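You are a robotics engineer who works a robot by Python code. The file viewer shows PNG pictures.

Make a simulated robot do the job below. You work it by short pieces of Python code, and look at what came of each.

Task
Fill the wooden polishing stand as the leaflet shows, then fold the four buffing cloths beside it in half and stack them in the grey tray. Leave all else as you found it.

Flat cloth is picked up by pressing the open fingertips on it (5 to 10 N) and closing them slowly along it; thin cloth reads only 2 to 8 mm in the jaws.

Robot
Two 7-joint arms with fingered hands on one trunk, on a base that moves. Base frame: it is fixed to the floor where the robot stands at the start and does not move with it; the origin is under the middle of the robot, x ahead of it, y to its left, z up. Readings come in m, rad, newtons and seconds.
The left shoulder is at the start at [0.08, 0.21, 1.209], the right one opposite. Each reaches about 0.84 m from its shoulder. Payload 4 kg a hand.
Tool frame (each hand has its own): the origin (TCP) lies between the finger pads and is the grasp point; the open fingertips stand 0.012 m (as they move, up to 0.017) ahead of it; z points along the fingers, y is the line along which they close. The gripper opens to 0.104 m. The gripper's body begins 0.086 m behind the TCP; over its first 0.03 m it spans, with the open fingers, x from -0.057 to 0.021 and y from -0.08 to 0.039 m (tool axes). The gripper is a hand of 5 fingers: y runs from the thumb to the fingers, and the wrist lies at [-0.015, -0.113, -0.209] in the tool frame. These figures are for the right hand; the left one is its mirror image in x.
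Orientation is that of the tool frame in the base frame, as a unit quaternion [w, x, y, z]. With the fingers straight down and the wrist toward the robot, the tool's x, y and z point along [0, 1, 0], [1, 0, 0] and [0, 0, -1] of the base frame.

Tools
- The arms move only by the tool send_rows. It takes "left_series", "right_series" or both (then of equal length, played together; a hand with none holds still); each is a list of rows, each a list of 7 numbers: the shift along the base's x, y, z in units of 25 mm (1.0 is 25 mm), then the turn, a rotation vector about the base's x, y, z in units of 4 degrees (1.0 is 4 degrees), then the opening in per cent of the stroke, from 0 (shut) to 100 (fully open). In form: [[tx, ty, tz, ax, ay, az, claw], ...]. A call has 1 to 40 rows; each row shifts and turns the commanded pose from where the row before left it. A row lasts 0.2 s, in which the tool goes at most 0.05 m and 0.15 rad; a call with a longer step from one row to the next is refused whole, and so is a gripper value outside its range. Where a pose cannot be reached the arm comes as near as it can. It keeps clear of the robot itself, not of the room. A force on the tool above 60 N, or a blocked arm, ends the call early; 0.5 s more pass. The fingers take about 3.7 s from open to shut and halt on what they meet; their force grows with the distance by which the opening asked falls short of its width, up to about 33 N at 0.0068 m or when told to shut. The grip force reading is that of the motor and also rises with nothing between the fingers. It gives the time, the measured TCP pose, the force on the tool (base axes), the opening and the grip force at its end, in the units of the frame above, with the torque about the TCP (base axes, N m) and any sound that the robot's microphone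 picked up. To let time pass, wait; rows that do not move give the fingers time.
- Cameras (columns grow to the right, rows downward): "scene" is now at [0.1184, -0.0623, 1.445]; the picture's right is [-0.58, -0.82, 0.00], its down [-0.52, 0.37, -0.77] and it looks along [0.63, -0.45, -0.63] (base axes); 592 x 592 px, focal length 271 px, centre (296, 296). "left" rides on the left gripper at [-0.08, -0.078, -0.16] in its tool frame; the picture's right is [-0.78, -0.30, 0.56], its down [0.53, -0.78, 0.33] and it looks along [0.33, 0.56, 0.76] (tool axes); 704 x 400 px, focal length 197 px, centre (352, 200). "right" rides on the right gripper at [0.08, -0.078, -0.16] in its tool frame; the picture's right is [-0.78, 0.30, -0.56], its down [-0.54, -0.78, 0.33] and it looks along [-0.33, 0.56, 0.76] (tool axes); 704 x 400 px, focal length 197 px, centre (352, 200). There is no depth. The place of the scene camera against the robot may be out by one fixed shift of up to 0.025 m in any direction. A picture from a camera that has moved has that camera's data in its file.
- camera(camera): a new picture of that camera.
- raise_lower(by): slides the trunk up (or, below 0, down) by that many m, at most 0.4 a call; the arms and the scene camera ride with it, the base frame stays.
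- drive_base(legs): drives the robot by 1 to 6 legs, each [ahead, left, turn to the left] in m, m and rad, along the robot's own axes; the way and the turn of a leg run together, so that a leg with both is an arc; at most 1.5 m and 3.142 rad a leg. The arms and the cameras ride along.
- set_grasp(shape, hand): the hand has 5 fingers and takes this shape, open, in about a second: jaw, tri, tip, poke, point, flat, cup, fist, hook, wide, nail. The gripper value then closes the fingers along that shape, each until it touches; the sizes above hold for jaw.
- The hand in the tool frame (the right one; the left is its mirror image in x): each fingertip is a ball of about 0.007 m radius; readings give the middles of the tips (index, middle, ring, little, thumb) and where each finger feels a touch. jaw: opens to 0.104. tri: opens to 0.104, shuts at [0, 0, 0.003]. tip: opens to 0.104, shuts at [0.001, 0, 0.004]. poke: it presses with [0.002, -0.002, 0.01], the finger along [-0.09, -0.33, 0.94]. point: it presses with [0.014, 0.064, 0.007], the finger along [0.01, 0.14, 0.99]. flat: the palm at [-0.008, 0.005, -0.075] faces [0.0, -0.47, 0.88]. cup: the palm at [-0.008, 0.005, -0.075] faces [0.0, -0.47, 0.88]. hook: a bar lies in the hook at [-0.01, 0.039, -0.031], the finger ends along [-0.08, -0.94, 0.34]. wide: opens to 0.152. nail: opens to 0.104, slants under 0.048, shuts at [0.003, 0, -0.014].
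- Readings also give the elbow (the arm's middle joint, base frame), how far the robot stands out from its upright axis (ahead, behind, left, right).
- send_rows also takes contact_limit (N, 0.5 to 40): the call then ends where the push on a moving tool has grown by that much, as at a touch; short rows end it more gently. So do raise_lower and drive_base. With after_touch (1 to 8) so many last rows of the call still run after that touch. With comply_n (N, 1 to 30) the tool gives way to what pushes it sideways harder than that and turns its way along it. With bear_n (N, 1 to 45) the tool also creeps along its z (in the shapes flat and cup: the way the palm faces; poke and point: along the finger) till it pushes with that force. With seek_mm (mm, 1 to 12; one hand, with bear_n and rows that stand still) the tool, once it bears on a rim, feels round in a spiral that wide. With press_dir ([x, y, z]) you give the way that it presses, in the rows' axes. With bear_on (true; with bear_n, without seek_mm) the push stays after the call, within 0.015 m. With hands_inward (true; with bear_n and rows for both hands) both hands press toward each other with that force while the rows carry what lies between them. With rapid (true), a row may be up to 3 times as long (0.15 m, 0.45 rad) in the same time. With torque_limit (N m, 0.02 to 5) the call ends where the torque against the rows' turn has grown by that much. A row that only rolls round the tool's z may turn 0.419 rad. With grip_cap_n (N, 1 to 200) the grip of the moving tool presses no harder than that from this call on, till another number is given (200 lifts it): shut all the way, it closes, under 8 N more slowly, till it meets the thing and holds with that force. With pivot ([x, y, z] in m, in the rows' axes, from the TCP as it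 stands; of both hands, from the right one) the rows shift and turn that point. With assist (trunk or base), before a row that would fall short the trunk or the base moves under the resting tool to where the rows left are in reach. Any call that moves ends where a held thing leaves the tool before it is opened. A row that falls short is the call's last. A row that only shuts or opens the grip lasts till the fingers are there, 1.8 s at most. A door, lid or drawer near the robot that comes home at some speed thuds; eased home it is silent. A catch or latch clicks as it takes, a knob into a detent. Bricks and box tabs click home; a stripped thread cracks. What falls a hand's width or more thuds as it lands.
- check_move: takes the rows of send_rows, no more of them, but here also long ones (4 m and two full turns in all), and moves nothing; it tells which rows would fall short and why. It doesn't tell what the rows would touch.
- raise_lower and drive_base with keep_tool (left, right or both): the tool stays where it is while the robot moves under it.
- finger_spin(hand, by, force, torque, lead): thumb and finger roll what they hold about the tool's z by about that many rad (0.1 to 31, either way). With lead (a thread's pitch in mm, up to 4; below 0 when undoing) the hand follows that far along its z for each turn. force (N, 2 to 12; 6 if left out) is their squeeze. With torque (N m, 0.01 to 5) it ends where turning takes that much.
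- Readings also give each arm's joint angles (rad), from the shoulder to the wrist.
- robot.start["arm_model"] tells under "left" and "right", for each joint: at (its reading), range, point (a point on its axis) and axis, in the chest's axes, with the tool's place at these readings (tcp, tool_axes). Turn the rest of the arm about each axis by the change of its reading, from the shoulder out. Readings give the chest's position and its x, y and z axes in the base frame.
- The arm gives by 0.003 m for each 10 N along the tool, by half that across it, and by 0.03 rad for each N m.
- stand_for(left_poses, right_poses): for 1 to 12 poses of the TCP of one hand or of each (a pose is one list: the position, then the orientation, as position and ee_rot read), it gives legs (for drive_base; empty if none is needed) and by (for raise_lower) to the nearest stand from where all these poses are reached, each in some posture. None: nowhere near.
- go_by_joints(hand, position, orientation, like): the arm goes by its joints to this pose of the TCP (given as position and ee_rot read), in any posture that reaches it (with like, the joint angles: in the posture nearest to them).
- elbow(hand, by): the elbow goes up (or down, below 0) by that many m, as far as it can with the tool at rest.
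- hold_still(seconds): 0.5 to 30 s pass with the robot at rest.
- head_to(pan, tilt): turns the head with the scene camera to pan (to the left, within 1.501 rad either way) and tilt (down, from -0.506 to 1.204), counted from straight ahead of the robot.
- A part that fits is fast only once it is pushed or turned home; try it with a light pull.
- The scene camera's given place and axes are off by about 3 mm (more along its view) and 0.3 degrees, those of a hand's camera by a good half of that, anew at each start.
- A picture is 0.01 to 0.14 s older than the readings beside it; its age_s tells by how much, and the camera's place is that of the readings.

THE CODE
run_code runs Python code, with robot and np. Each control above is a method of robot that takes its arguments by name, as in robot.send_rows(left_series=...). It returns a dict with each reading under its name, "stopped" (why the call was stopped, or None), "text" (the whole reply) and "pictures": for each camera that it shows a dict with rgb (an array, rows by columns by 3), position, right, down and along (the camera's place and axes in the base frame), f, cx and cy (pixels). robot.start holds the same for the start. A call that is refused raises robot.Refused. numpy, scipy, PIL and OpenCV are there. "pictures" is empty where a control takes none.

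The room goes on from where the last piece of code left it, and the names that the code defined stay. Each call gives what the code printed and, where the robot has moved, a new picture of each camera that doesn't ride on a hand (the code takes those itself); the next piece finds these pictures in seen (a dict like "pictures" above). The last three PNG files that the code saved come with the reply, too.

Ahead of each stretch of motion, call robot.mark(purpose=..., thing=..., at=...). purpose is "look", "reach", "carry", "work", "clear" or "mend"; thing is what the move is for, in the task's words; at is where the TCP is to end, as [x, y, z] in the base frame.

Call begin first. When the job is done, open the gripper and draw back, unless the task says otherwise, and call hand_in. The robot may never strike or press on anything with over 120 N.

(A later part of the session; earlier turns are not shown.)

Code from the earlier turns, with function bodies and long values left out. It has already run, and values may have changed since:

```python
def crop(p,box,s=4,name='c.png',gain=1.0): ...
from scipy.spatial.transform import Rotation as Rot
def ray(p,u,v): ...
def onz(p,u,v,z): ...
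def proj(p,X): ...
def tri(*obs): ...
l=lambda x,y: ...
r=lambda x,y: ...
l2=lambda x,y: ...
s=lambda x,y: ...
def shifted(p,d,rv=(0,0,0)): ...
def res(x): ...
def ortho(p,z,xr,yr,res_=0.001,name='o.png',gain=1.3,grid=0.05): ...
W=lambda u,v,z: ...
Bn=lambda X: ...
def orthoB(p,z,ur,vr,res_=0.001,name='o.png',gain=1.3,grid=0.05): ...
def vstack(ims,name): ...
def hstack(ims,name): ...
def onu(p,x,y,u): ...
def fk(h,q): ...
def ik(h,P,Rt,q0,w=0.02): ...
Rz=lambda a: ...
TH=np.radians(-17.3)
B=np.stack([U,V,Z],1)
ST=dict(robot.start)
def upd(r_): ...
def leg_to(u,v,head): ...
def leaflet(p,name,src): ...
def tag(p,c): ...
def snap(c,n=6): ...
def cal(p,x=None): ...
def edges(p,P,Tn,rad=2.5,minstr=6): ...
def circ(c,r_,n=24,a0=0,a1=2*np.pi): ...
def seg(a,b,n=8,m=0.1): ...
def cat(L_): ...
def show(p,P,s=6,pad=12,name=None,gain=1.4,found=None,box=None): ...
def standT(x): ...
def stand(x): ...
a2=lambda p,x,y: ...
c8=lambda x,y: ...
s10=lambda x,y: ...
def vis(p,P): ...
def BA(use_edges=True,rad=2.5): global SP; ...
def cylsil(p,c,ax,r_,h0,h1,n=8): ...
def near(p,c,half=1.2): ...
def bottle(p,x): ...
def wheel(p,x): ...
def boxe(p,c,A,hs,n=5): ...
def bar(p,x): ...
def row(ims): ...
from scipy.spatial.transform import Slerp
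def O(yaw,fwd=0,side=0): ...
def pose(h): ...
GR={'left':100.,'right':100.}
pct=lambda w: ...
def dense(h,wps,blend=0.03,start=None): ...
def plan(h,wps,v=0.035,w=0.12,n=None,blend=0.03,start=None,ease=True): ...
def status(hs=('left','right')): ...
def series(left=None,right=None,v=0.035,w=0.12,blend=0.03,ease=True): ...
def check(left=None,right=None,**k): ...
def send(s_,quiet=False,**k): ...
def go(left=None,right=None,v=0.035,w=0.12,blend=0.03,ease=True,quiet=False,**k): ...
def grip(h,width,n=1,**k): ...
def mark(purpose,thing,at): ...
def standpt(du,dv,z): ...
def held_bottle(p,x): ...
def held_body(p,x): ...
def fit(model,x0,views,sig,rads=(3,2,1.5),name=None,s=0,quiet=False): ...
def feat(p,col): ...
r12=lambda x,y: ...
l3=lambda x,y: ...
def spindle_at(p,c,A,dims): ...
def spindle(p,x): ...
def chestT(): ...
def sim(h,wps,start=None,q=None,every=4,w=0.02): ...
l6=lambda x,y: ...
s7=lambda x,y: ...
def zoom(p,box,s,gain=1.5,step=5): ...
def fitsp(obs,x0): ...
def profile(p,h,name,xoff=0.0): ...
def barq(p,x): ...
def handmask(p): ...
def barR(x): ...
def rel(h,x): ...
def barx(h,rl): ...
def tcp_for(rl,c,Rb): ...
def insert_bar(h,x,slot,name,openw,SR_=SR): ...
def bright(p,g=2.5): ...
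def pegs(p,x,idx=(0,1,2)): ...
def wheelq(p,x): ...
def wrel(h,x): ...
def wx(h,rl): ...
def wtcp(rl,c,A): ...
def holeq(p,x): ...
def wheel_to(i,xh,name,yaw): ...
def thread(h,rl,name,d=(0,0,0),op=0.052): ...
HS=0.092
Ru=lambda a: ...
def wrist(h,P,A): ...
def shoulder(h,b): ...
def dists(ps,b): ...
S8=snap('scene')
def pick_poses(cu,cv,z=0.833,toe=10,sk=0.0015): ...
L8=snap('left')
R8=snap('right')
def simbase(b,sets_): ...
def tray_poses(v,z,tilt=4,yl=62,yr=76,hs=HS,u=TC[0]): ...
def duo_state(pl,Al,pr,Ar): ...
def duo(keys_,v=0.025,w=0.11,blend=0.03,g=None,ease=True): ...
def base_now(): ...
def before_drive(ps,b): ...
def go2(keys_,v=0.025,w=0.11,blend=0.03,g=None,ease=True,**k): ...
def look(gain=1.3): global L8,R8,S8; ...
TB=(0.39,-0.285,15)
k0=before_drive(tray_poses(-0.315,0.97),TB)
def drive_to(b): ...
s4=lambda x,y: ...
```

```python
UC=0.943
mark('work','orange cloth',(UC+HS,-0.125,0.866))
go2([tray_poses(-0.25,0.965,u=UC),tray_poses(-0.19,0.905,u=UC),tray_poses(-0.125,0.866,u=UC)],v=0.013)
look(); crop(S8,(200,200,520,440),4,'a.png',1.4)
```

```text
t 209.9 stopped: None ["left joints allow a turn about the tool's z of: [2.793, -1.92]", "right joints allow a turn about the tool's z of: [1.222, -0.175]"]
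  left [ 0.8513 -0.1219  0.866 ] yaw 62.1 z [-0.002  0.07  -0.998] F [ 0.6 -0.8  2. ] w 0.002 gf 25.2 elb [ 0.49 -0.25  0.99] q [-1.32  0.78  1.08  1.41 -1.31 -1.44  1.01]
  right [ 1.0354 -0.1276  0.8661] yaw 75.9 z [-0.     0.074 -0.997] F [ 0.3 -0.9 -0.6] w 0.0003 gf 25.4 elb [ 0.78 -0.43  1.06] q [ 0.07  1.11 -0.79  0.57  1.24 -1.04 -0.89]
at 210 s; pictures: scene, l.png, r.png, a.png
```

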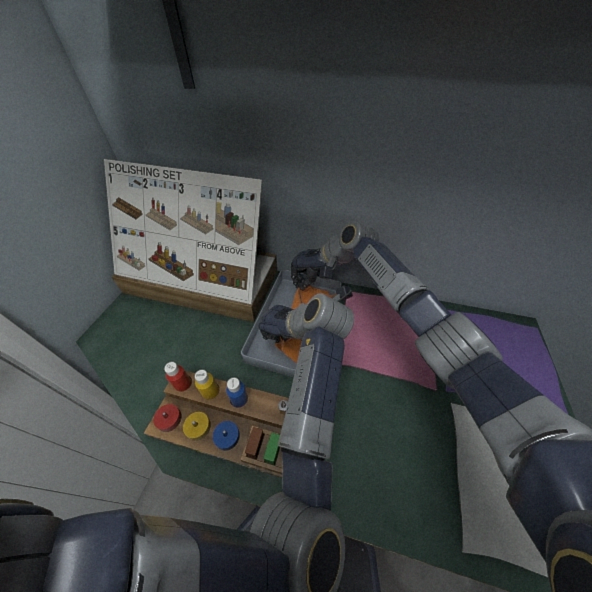

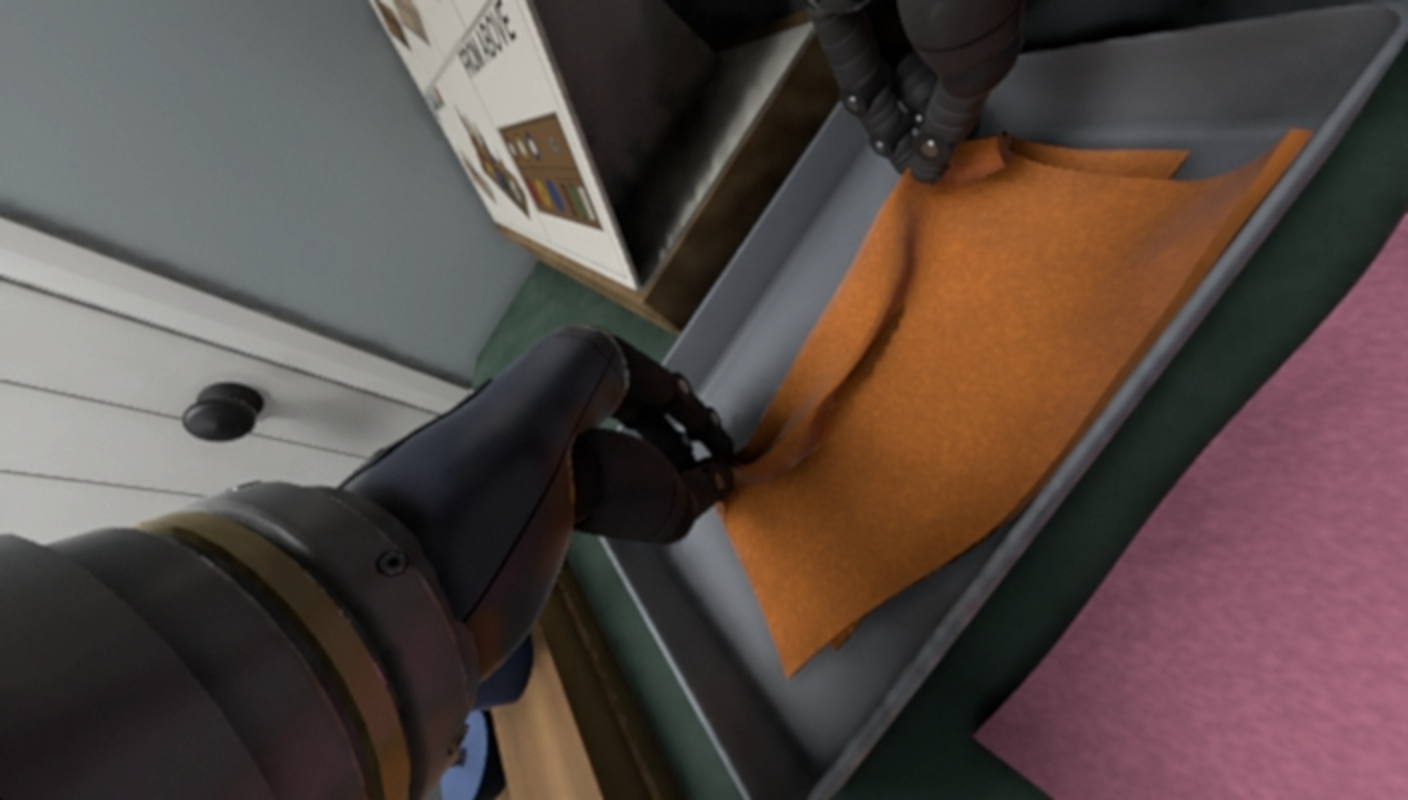

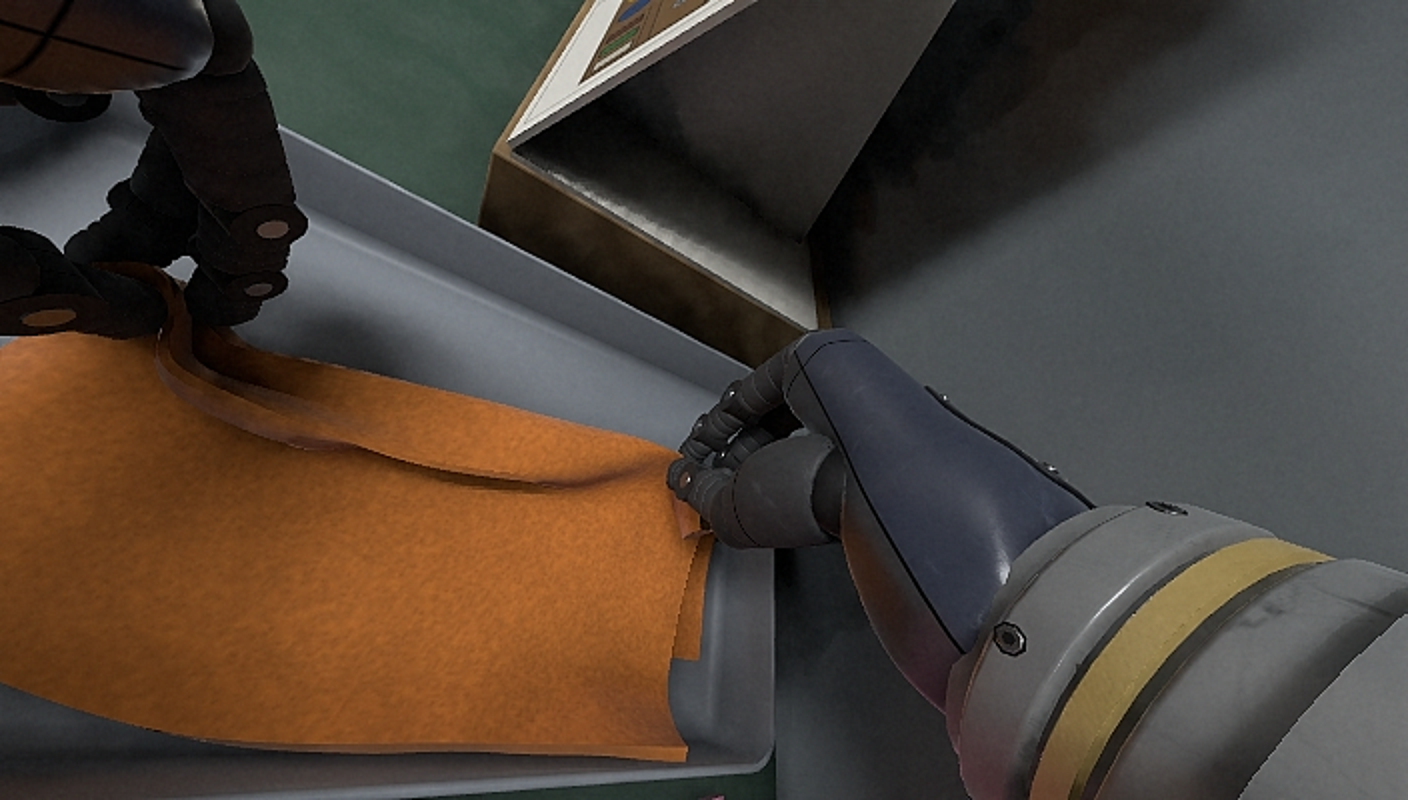

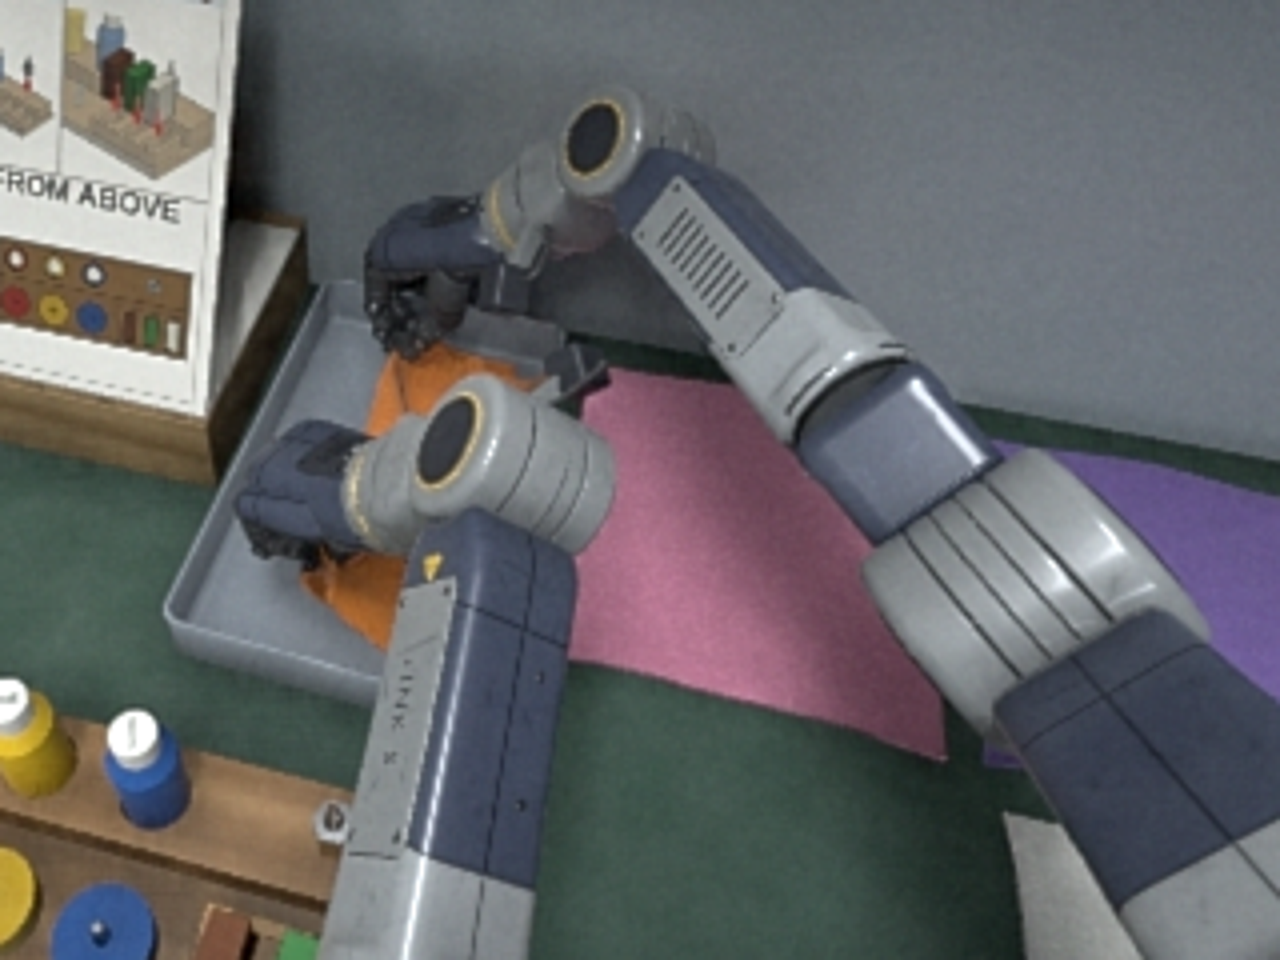

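```python
status()
look()
print(base_now())
import inspect
from PIL import Image
Image.fromarray(S8['rgb']).resize((1184,1184),Image.LANCZOS).save('s.png')
```

```text
t 209.9 stopped: None ["left joints allow a turn about the tool's z of: [2.793, -1.92]", "right joints allow a turn about the tool's z of: [1.222, -0.175]"]
  left [ 0.8513 -0.1219  0.866 ] yaw 62.1 z [-0.002  0.07  -0.998] F [ 0.6 -0.8  2. ] w 0.002 gf 25.2 elb [ 0.49 -0.25  0.99] q [-1.32  0.78  1.08  1.41 -1.31 -1.44  1.01]
  right [ 1.0354 -0.1276  0.8661] yaw 75.9 z [-0.     0.074 -0.997] F [ 0.3 -0.9 -0.6] w 0.0003 gf 25.4 elb [ 0.78 -0.43  1.06] q [ 0.07  1.11 -0.79  0.57  1.24 -1.04 -0.89]
(np.float64(0.38205398666226614), np.float64(-0.2853979174336578), np.float64(14.950873039963628))
at 210 s; pictures: l.png, r.png, s.png
```

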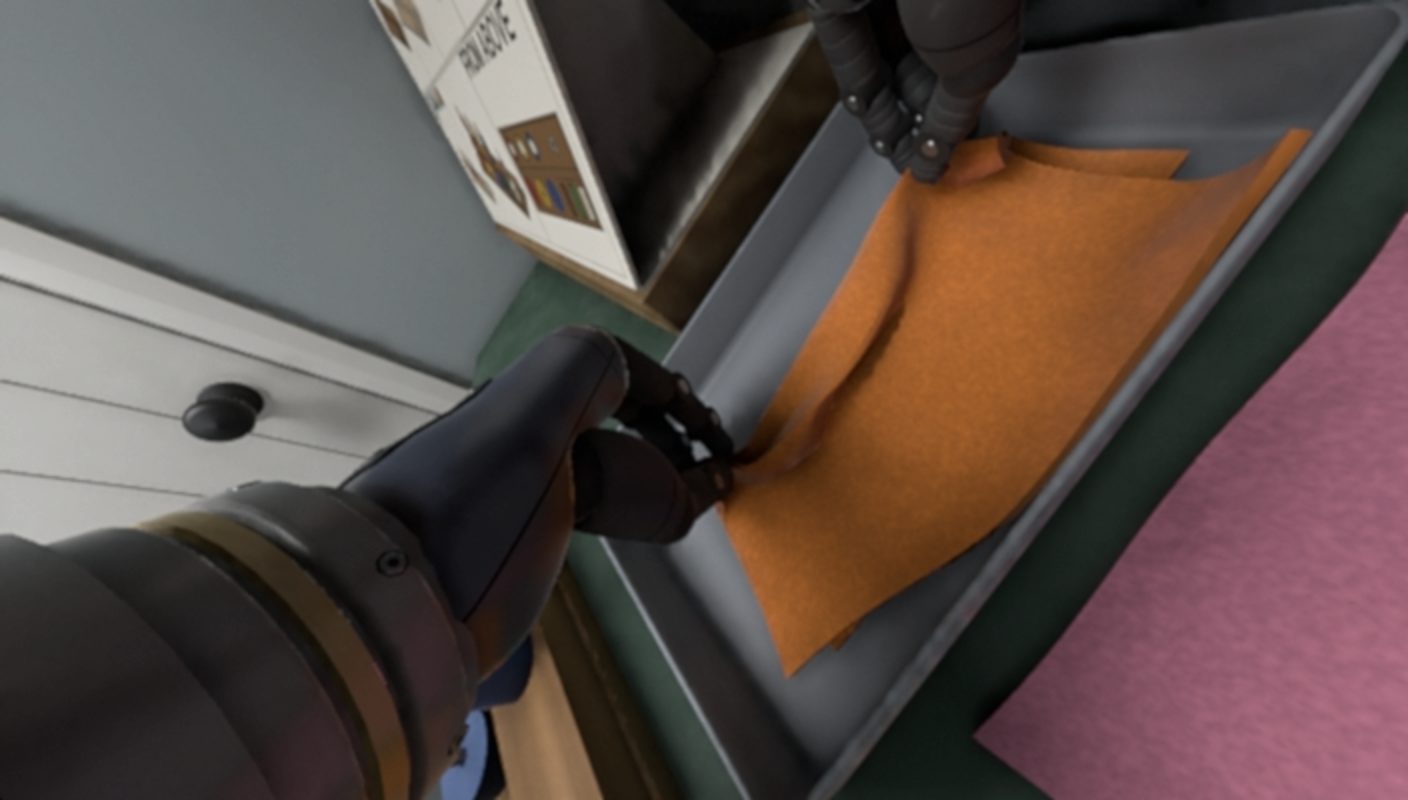

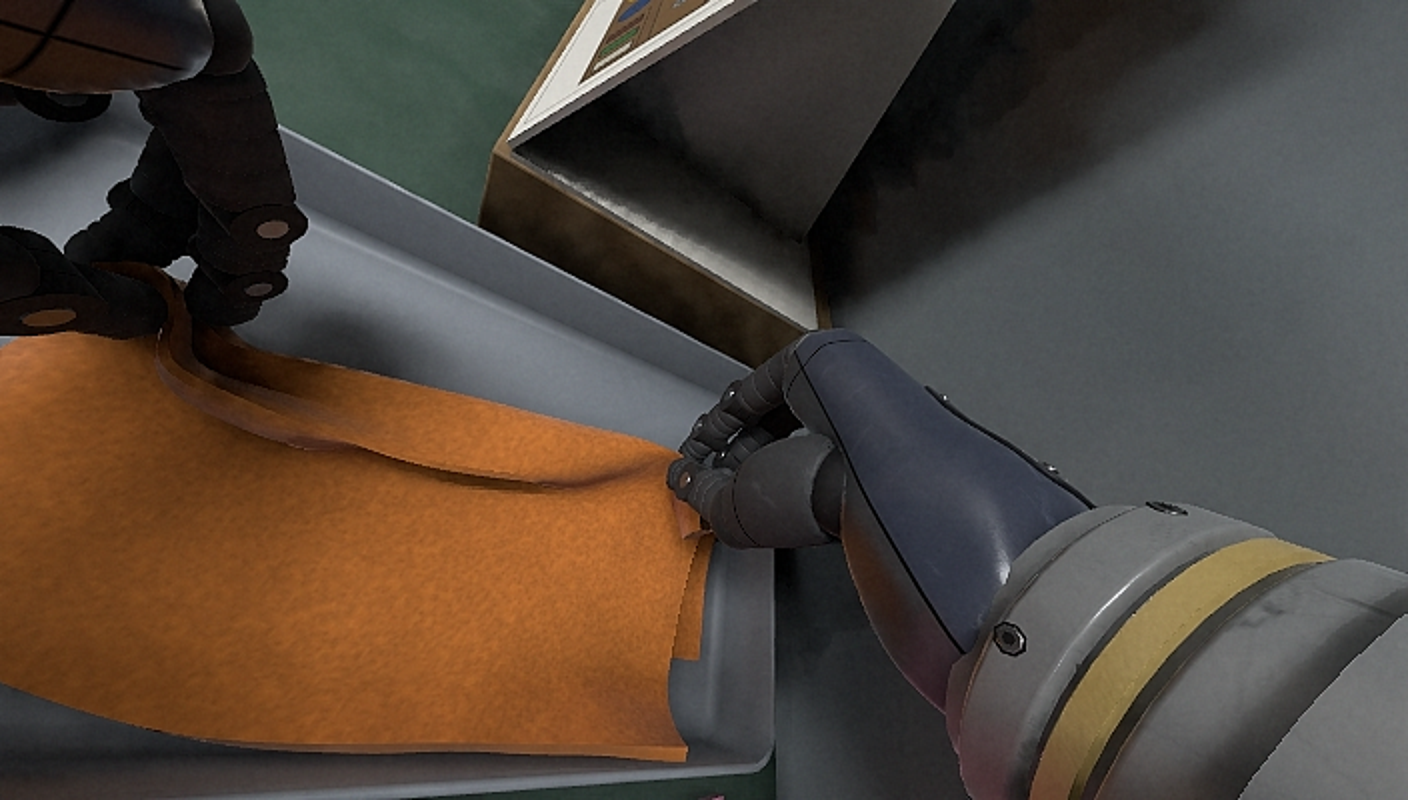

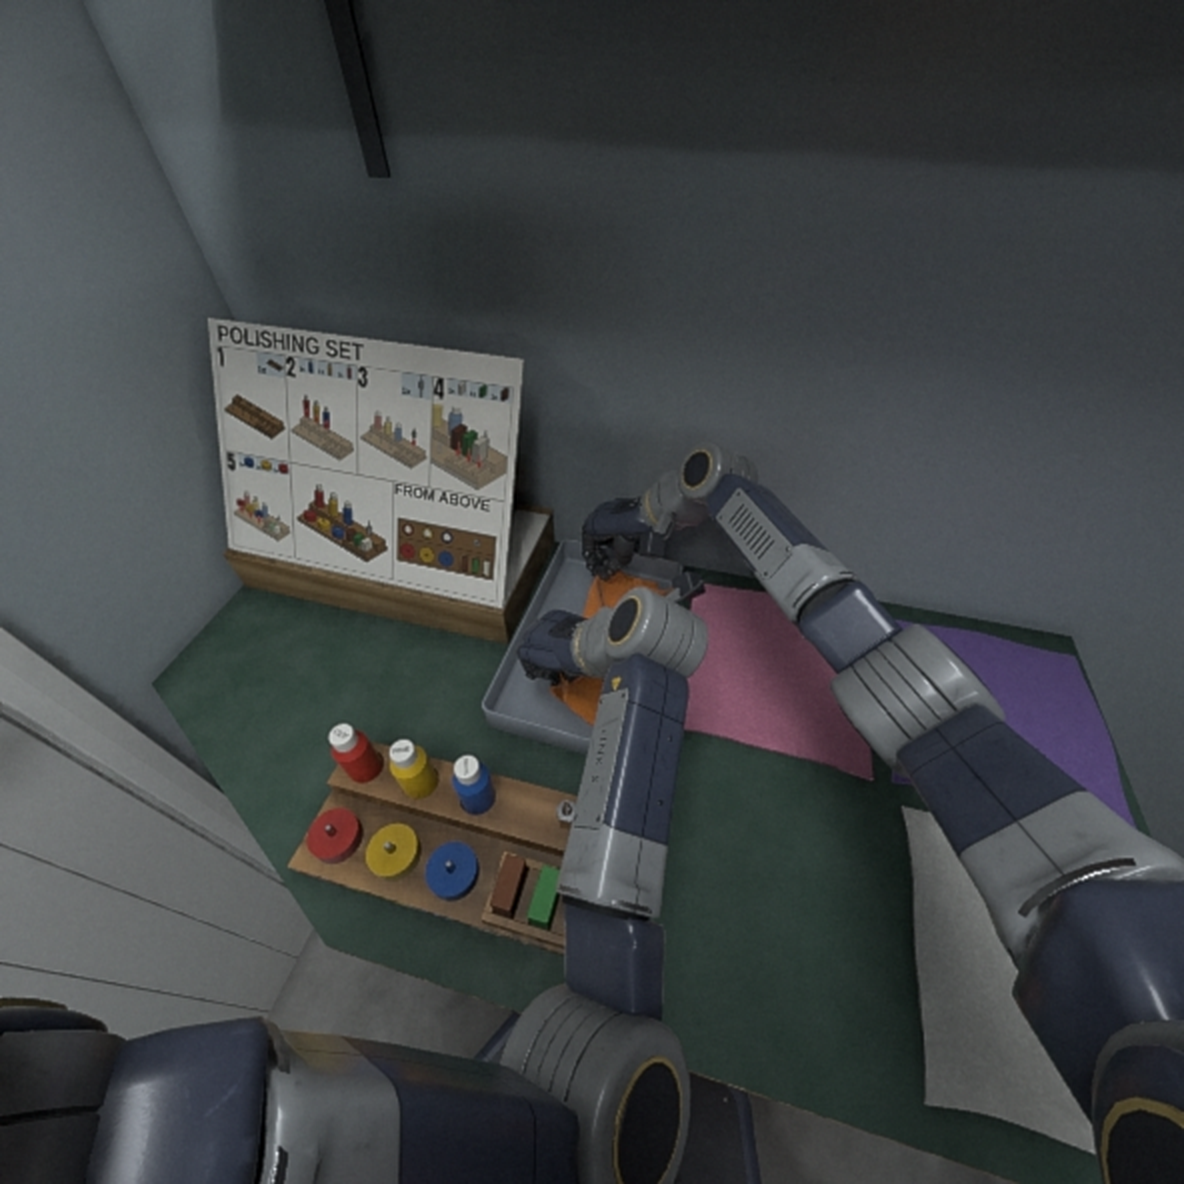

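```python
mark('carry','orange buffing cloth',(0.943,-0.092,0.85))
go2([tray_poses(-0.092,0.850,u=UC)],v=0.012)
status()
look()
```

```text
t 212.0 stopped: None ["left joints allow a turn about the tool's z of: [2.793, -1.92]", "right joints allow a turn about the tool's z of: [1.222, -0.175]"]
  left [ 0.8511 -0.0886  0.8503] yaw 62.1 z [-0.002  0.07  -0.998] F [-0.5 -0.8  2.5] w 0.002 gf 24.9 elb [ 0.49 -0.24  0.98] q [-1.29  0.73  1.11  1.44 -1.25 -1.38  0.97]
  right [ 1.0349 -0.0961  0.8502] yaw 75.9 z [ 0.     0.066 -0.998] F [-0.1  1.4 -1.5] w 0.0003 gf 25.3 elb [ 0.78 -0.4   1.08] q [-0.06  1.15 -0.76  0.39  1.26 -0.97 -0.95]
t 212.0 stopped: None ["left joints allow a turn about the tool's z of: [2.793, -1.92]", "right joints allow a turn about the tool's z of: [1.222, -0.175]"]
  left [ 0.8511 -0.0886  0.8503] yaw 62.1 z [-0.002  0.07  -0.998] F [-0.5 -0.8  2.5] w 0.002 gf 24.9 elb [ 0.49 -0.24  0.98] q [-1.29  0.73  1.11  1.44 -1.25 -1.38  0.97]
  right [ 1.0349 -0.0961  0.8502] yaw 75.9 z [ 0.     0.066 -0.998] F [-0.1  1.4 -1.5] w 0.0003 gf 25.3 elb [ 0.78 -0.4   1.08] q [-0.06  1.15 -0.76  0.39  1.26 -0.97 -0.95]
at 212 s; pictures: scene, l.png, r.png
```

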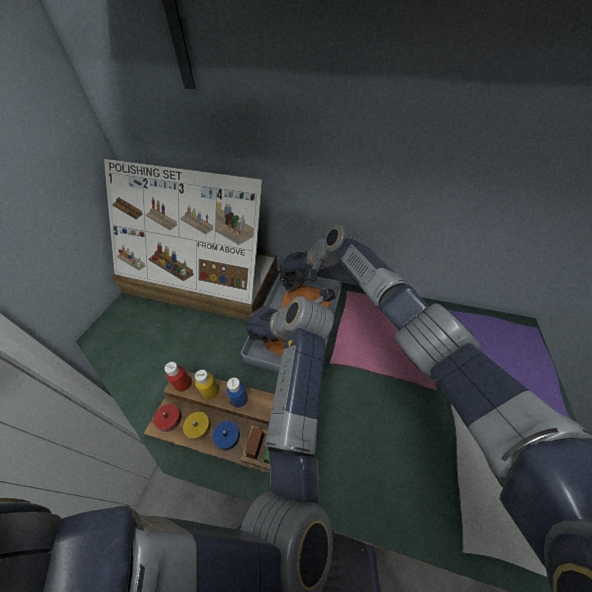

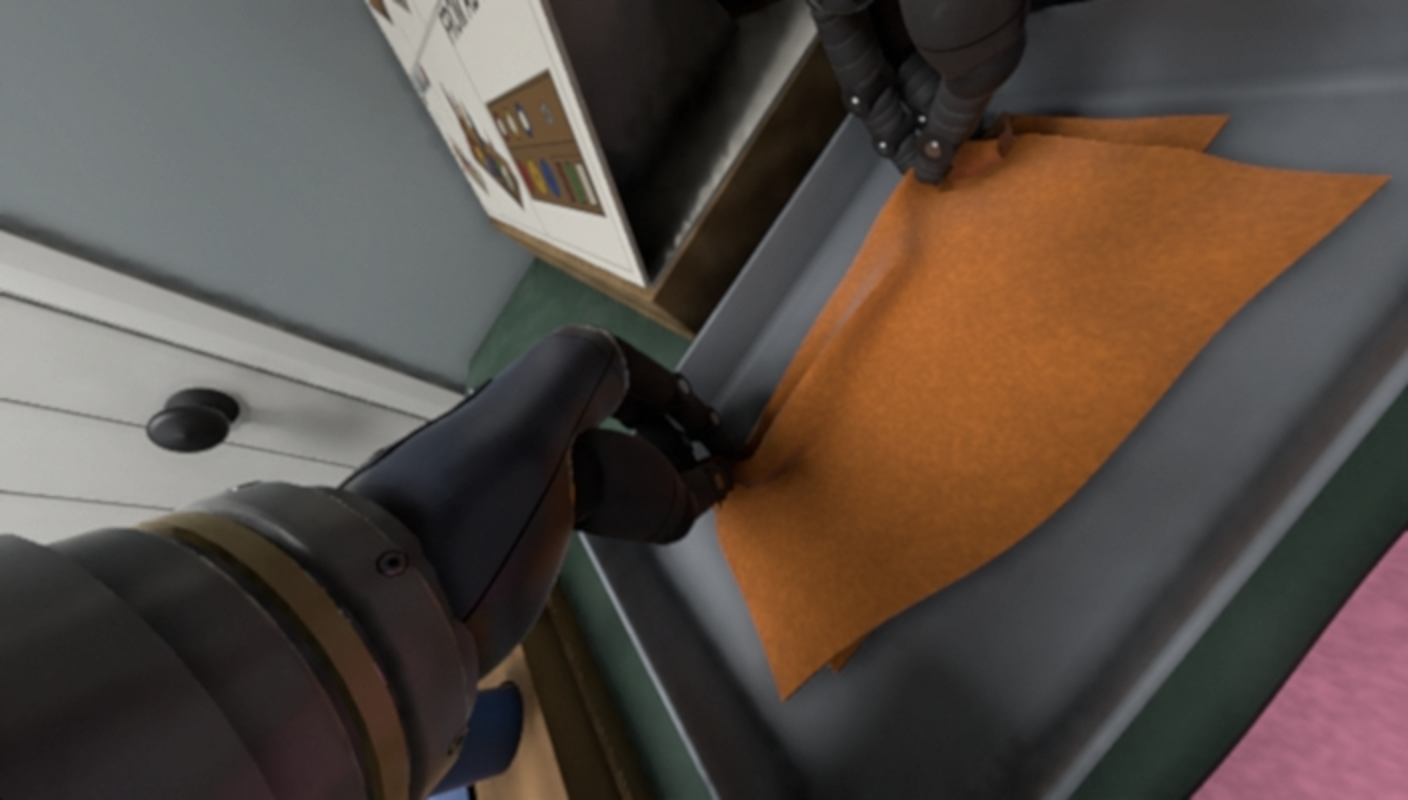

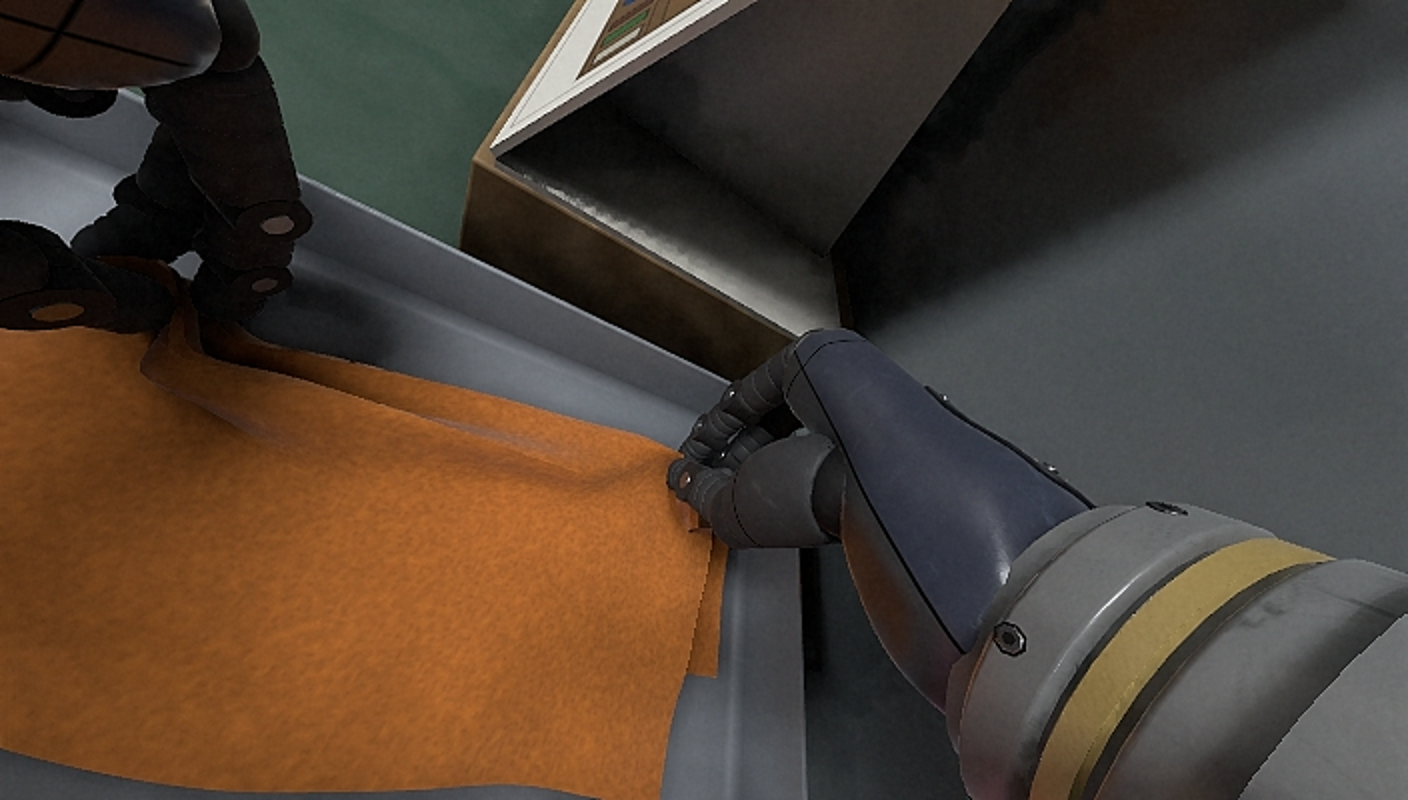

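```python
orthoB(cal(L8),0.830,(0.76,1.11),(-0.27,-0.02),0.0004,'o1.png',grid=0.02)
orthoB(cal(R8),0.830,(0.76,1.11),(-0.27,-0.02),0.0004,'o2.png',grid=0.02)
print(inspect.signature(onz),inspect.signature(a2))
for n,(x,y,z) in dict(top_near=(783,700,0.832),bot_near=(838,672,0.827),top_far=(1390,178,0.828),bot_far=(1228,116,0.827)).items():
    print(n,Bn(onz(*a2(L8,x,y),z)) if isinstance(a2(L8,x,y),tuple) and len(a2(L8,x,y))==3 else a2(L8,x,y))
```

```text
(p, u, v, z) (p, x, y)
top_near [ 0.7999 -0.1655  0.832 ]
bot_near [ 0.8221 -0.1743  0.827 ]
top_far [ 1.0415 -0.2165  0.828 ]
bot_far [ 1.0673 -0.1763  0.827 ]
at 212 s; pictures: o1.png, o2.png
```

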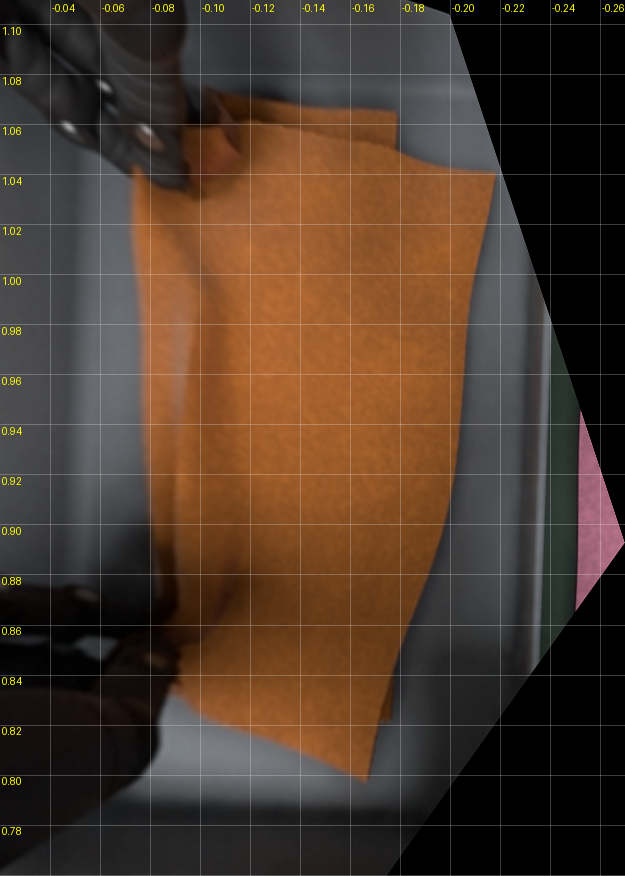

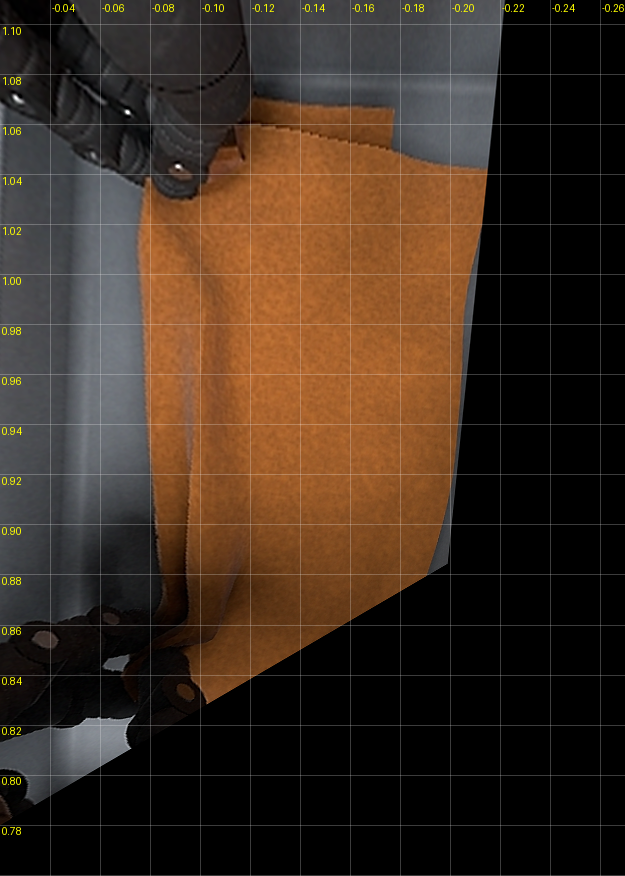

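```python
mark('clear','orange buffing cloth',(0.943,-0.125,0.93))
z7=lambda h,w:[[0,0,0,0,0,0,pct(w)]]
r=send({'left_series':z7('left',0.028)*2,'right_series':z7('right',0.028)*2})
GR['left']=GR['right']=pct(0.028)
go2([tray_poses(-0.098,0.885,u=UC),tray_poses(-0.13,0.93,u=UC)],v=0.015)
look()
orthoB(cal(L8),0.830,(0.76,1.11),(-0.27,-0.02),0.0004,'o1.png',grid=0.02)
```

```text
t 213.5 stopped: None ['left_mean force: [-0.56, -0.49, 2.29]', 'right_mean force: [0.43, 1.36, -1.65]', "left joints allow a turn about the tool's z of: [2.793, -1.92]", "right joints allow a turn about the tool's z of: [1.222, -0.175]"]
  left [ 0.8511 -0.0886  0.8502] yaw 62.1 z [-0.002  0.068 -0.998] F [-0.6 -0.6  2.2] w 0.0284 gf 0.0 elb [ 0.49 -0.24  0.98] q [-1.29  0.73  1.11  1.44 -1.25 -1.39  0.97]
  right [ 1.035  -0.0961  0.8501] yaw 75.9 z [ 0.     0.066 -0.998] F [-0.   1.4 -1.6] w 0.0291 gf 0.1 elb [ 0.78 -0.4   1.08] q [-0.06  1.15 -0.76  0.39  1.26 -0.97 -0.95]
t 215.8 stopped: None ["left joints allow a turn about the tool's z of: [2.269, -1.92]", "right joints allow a turn about the tool's z of: [1.396, -0.349]"]
  left [ 0.8506 -0.1272  0.9302] yaw 61.6 z [ 0.001  0.07  -0.998] F [-0.8 -0.5 -0.2] w 0.0284 gf 0.1 elb [ 0.51 -0.27  1.01] q [-1.31  0.89  1.    1.48 -1.38 -1.54  0.89]
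  right [ 1.0343 -0.1339  0.9294] yaw 75.9 z [ 0.     0.066 -0.998] F [-1.6  1.3 -3.5] w 0.0291 gf 0.0 elb [ 0.79 -0.45  1.08] q [ 0.12  1.18 -0.82  0.71  1.23 -1.16 -0.76]
at 216 s; pictures: scene, l.png, r.png, o1.png
```

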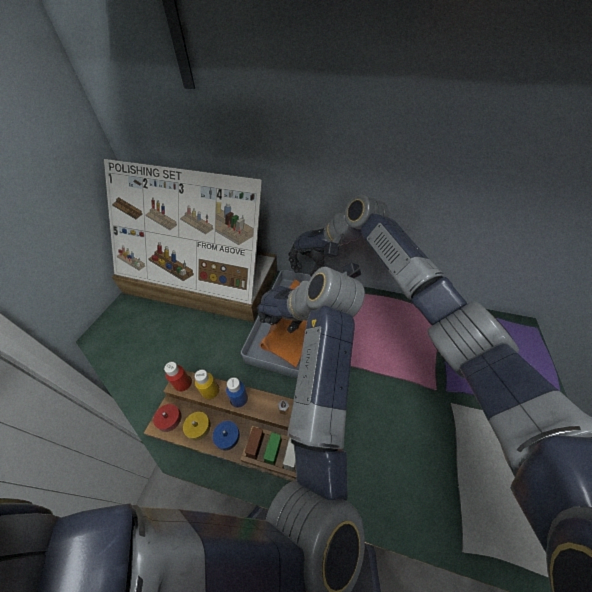

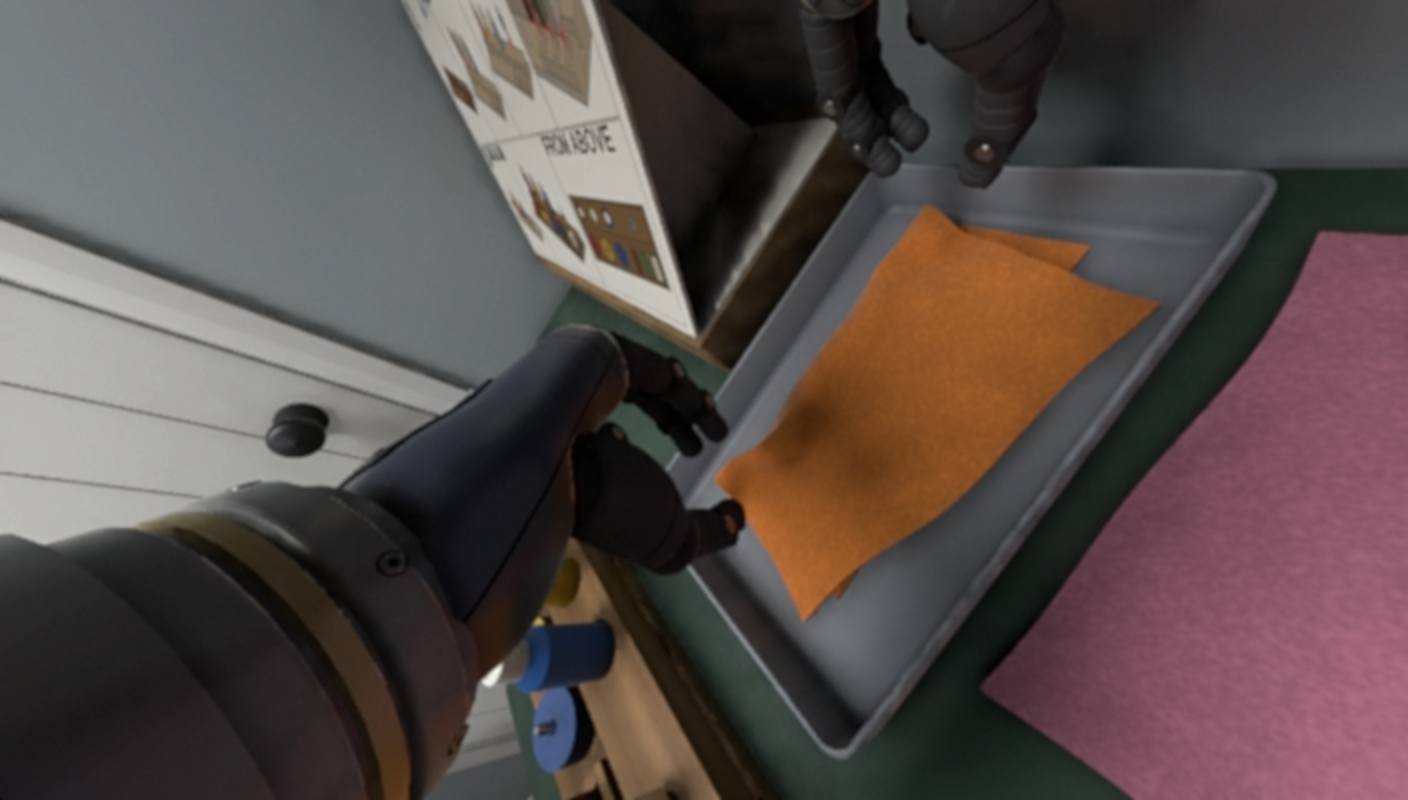

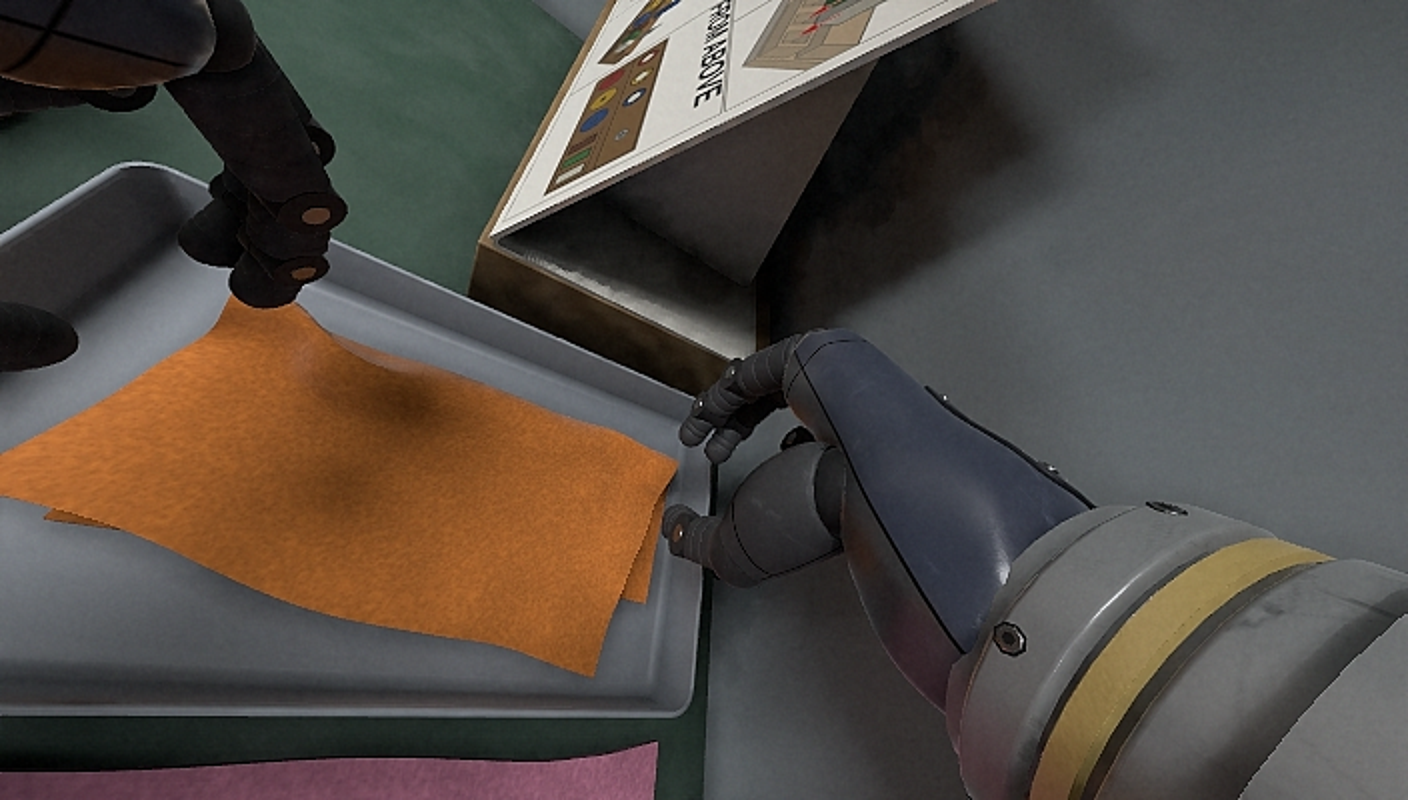

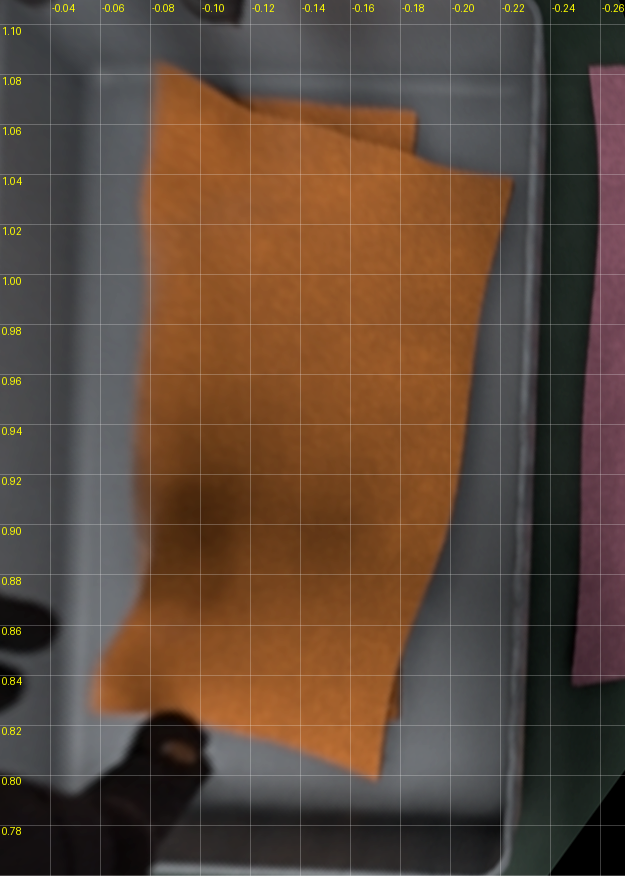

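```python
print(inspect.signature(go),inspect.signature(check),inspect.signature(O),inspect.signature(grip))
print(tray_poses(-0.18,0.85,tilt=0,u=UC))
print(O(76,0,0))
R76=O(76,0,0)
Rl=pose('left')[1]
check(left=[((0.82,-0.135,0.95),Rl,0.028)],right=[((1.02,-0.175,0.87),R76,0.036),((1.018,-0.18,0.845),R76,0.036),((1.035,-0.10,0.91),R76,0.036),((1.04,-0.13,0.855),R76,0.036)])
r=robot.hold_still(seconds=0.5) if False else None
print({k:v for k,v in ST.items() if k not in ('text','pictures')}.keys())
for c,pts in ((L8,dict(top_near=(804,618,0.832),bot_near=(840,599,0.827),top_far=(1159,306,0.828),bot_far=(1089,246,0.827))),(R8,dict(bot_near=(44,518,0.827),top_far=(594,677,0.828),bot_far=(645,602,0.827)))):
    for n,(x,y,z) in pts.items(): print(n,Bn(onz(*a2(c,x,y),z)))
print('top_far',tri(a2(L8,1159,306),a2(R8,594,677)))
print('bot_far',tri(a2(L8,1089,246),a2(R8,645,602)))
print('fold_far',tri(a2(L8,929,206),a2(R8,679,463)))
```

```text
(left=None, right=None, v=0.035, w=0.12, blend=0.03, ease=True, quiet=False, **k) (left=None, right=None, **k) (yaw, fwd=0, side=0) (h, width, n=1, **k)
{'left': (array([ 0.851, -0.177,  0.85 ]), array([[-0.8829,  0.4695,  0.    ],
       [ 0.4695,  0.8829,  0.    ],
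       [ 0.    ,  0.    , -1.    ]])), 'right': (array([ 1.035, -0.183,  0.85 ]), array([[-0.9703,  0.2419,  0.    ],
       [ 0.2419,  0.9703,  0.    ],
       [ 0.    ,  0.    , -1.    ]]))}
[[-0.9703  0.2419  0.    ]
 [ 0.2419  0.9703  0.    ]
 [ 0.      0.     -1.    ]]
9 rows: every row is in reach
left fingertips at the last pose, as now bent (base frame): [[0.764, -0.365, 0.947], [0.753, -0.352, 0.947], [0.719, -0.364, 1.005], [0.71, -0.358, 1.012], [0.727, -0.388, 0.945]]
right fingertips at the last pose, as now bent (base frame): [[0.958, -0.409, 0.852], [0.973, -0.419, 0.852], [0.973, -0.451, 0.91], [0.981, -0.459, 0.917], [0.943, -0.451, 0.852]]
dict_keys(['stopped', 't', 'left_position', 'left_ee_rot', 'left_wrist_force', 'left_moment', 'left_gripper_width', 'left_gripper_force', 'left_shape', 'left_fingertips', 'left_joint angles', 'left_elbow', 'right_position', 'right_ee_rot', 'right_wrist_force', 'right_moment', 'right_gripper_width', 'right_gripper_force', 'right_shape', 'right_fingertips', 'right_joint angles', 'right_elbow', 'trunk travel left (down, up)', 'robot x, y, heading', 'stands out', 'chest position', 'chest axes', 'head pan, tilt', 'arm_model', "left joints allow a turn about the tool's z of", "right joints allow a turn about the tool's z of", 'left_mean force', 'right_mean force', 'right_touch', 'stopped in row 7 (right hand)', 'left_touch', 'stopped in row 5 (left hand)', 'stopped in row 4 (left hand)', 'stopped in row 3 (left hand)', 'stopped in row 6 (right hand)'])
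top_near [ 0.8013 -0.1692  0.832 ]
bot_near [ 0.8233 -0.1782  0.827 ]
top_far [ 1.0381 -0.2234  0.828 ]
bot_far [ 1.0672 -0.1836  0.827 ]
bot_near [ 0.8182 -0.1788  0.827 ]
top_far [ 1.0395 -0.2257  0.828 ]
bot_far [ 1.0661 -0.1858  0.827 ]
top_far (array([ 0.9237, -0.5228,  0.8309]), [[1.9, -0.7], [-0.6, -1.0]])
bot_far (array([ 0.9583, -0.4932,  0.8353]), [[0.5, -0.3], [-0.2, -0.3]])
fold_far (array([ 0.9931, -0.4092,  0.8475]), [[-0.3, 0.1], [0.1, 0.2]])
at 216 s; pictures: scene
```

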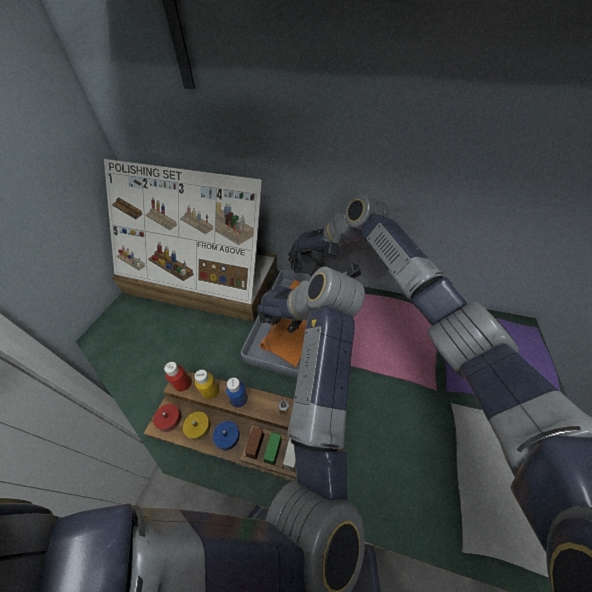

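```python
mark('mend','orange buffing cloth',(1.016,-0.18,0.842))
go(left=[((0.82,-0.135,0.95),Rl,0.028)],right=[((1.022,-0.165,0.885),R76,0.036),((1.016,-0.18,0.853),R76,0.036)],v=0.02)
def rows_(h,n,dz=0,w0=None,w1=None):
    g0=GR[h] if w0 is None else pct(w0)
    g1=g0 if w1 is None else (pct(w1) if w1>0 else 0)
    return [[0,0,dz/0.025/n,0,0,0,g0+(g1-g0)*(i+1)/n] for i in range(n)]
r=send({'right_series':rows_('right',3,dz=-0.007)+rows_('right',6)},bear_n=6)
look()
```

```text
t 218.2 stopped: None ["left joints allow a turn about the tool's z of: [2.094, -2.094]", "right joints allow a turn about the tool's z of: [2.094, -0.524]"]
  left [ 0.8204 -0.1347  0.9492] yaw 61.6 z [ 0.001  0.07  -0.998] F [-0.1 -0.4  0.7] w 0.0284 gf 0.1 elb [ 0.49 -0.28  1.01] q [-1.4   0.88  1.01  1.6  -1.41 -1.6   0.84]
  right [ 1.0155 -0.1786  0.8538] yaw 75.9 z [-0.004  0.004 -1.   ] F [0.5 1.5 0.3] w 0.0354 gf 0.0 elb [ 0.76 -0.48  1.04] q [ 0.22  1.01 -0.86  0.82  1.15 -1.13 -0.8 ]
t 220.2 stopped: None ['left_mean force: [-0.17, -0.29, 0.68]', 'right_mean force: [-0.38, 0.1, 4.82]', "right joints allow a turn about the tool's z of: [2.094, -0.524]"]
  right [ 1.0163 -0.1775  0.8404] yaw 75.9 z [-0.    0.01 -1.  ] F [ 0.3 -0.2  5.2] w 0.036 gf 0.0 elb [ 0.76 -0.47  1.03] q [ 0.21  0.99 -0.85  0.78  1.15 -1.1  -0.84]
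at 220 s; pictures: scene, l.png, r.png
```

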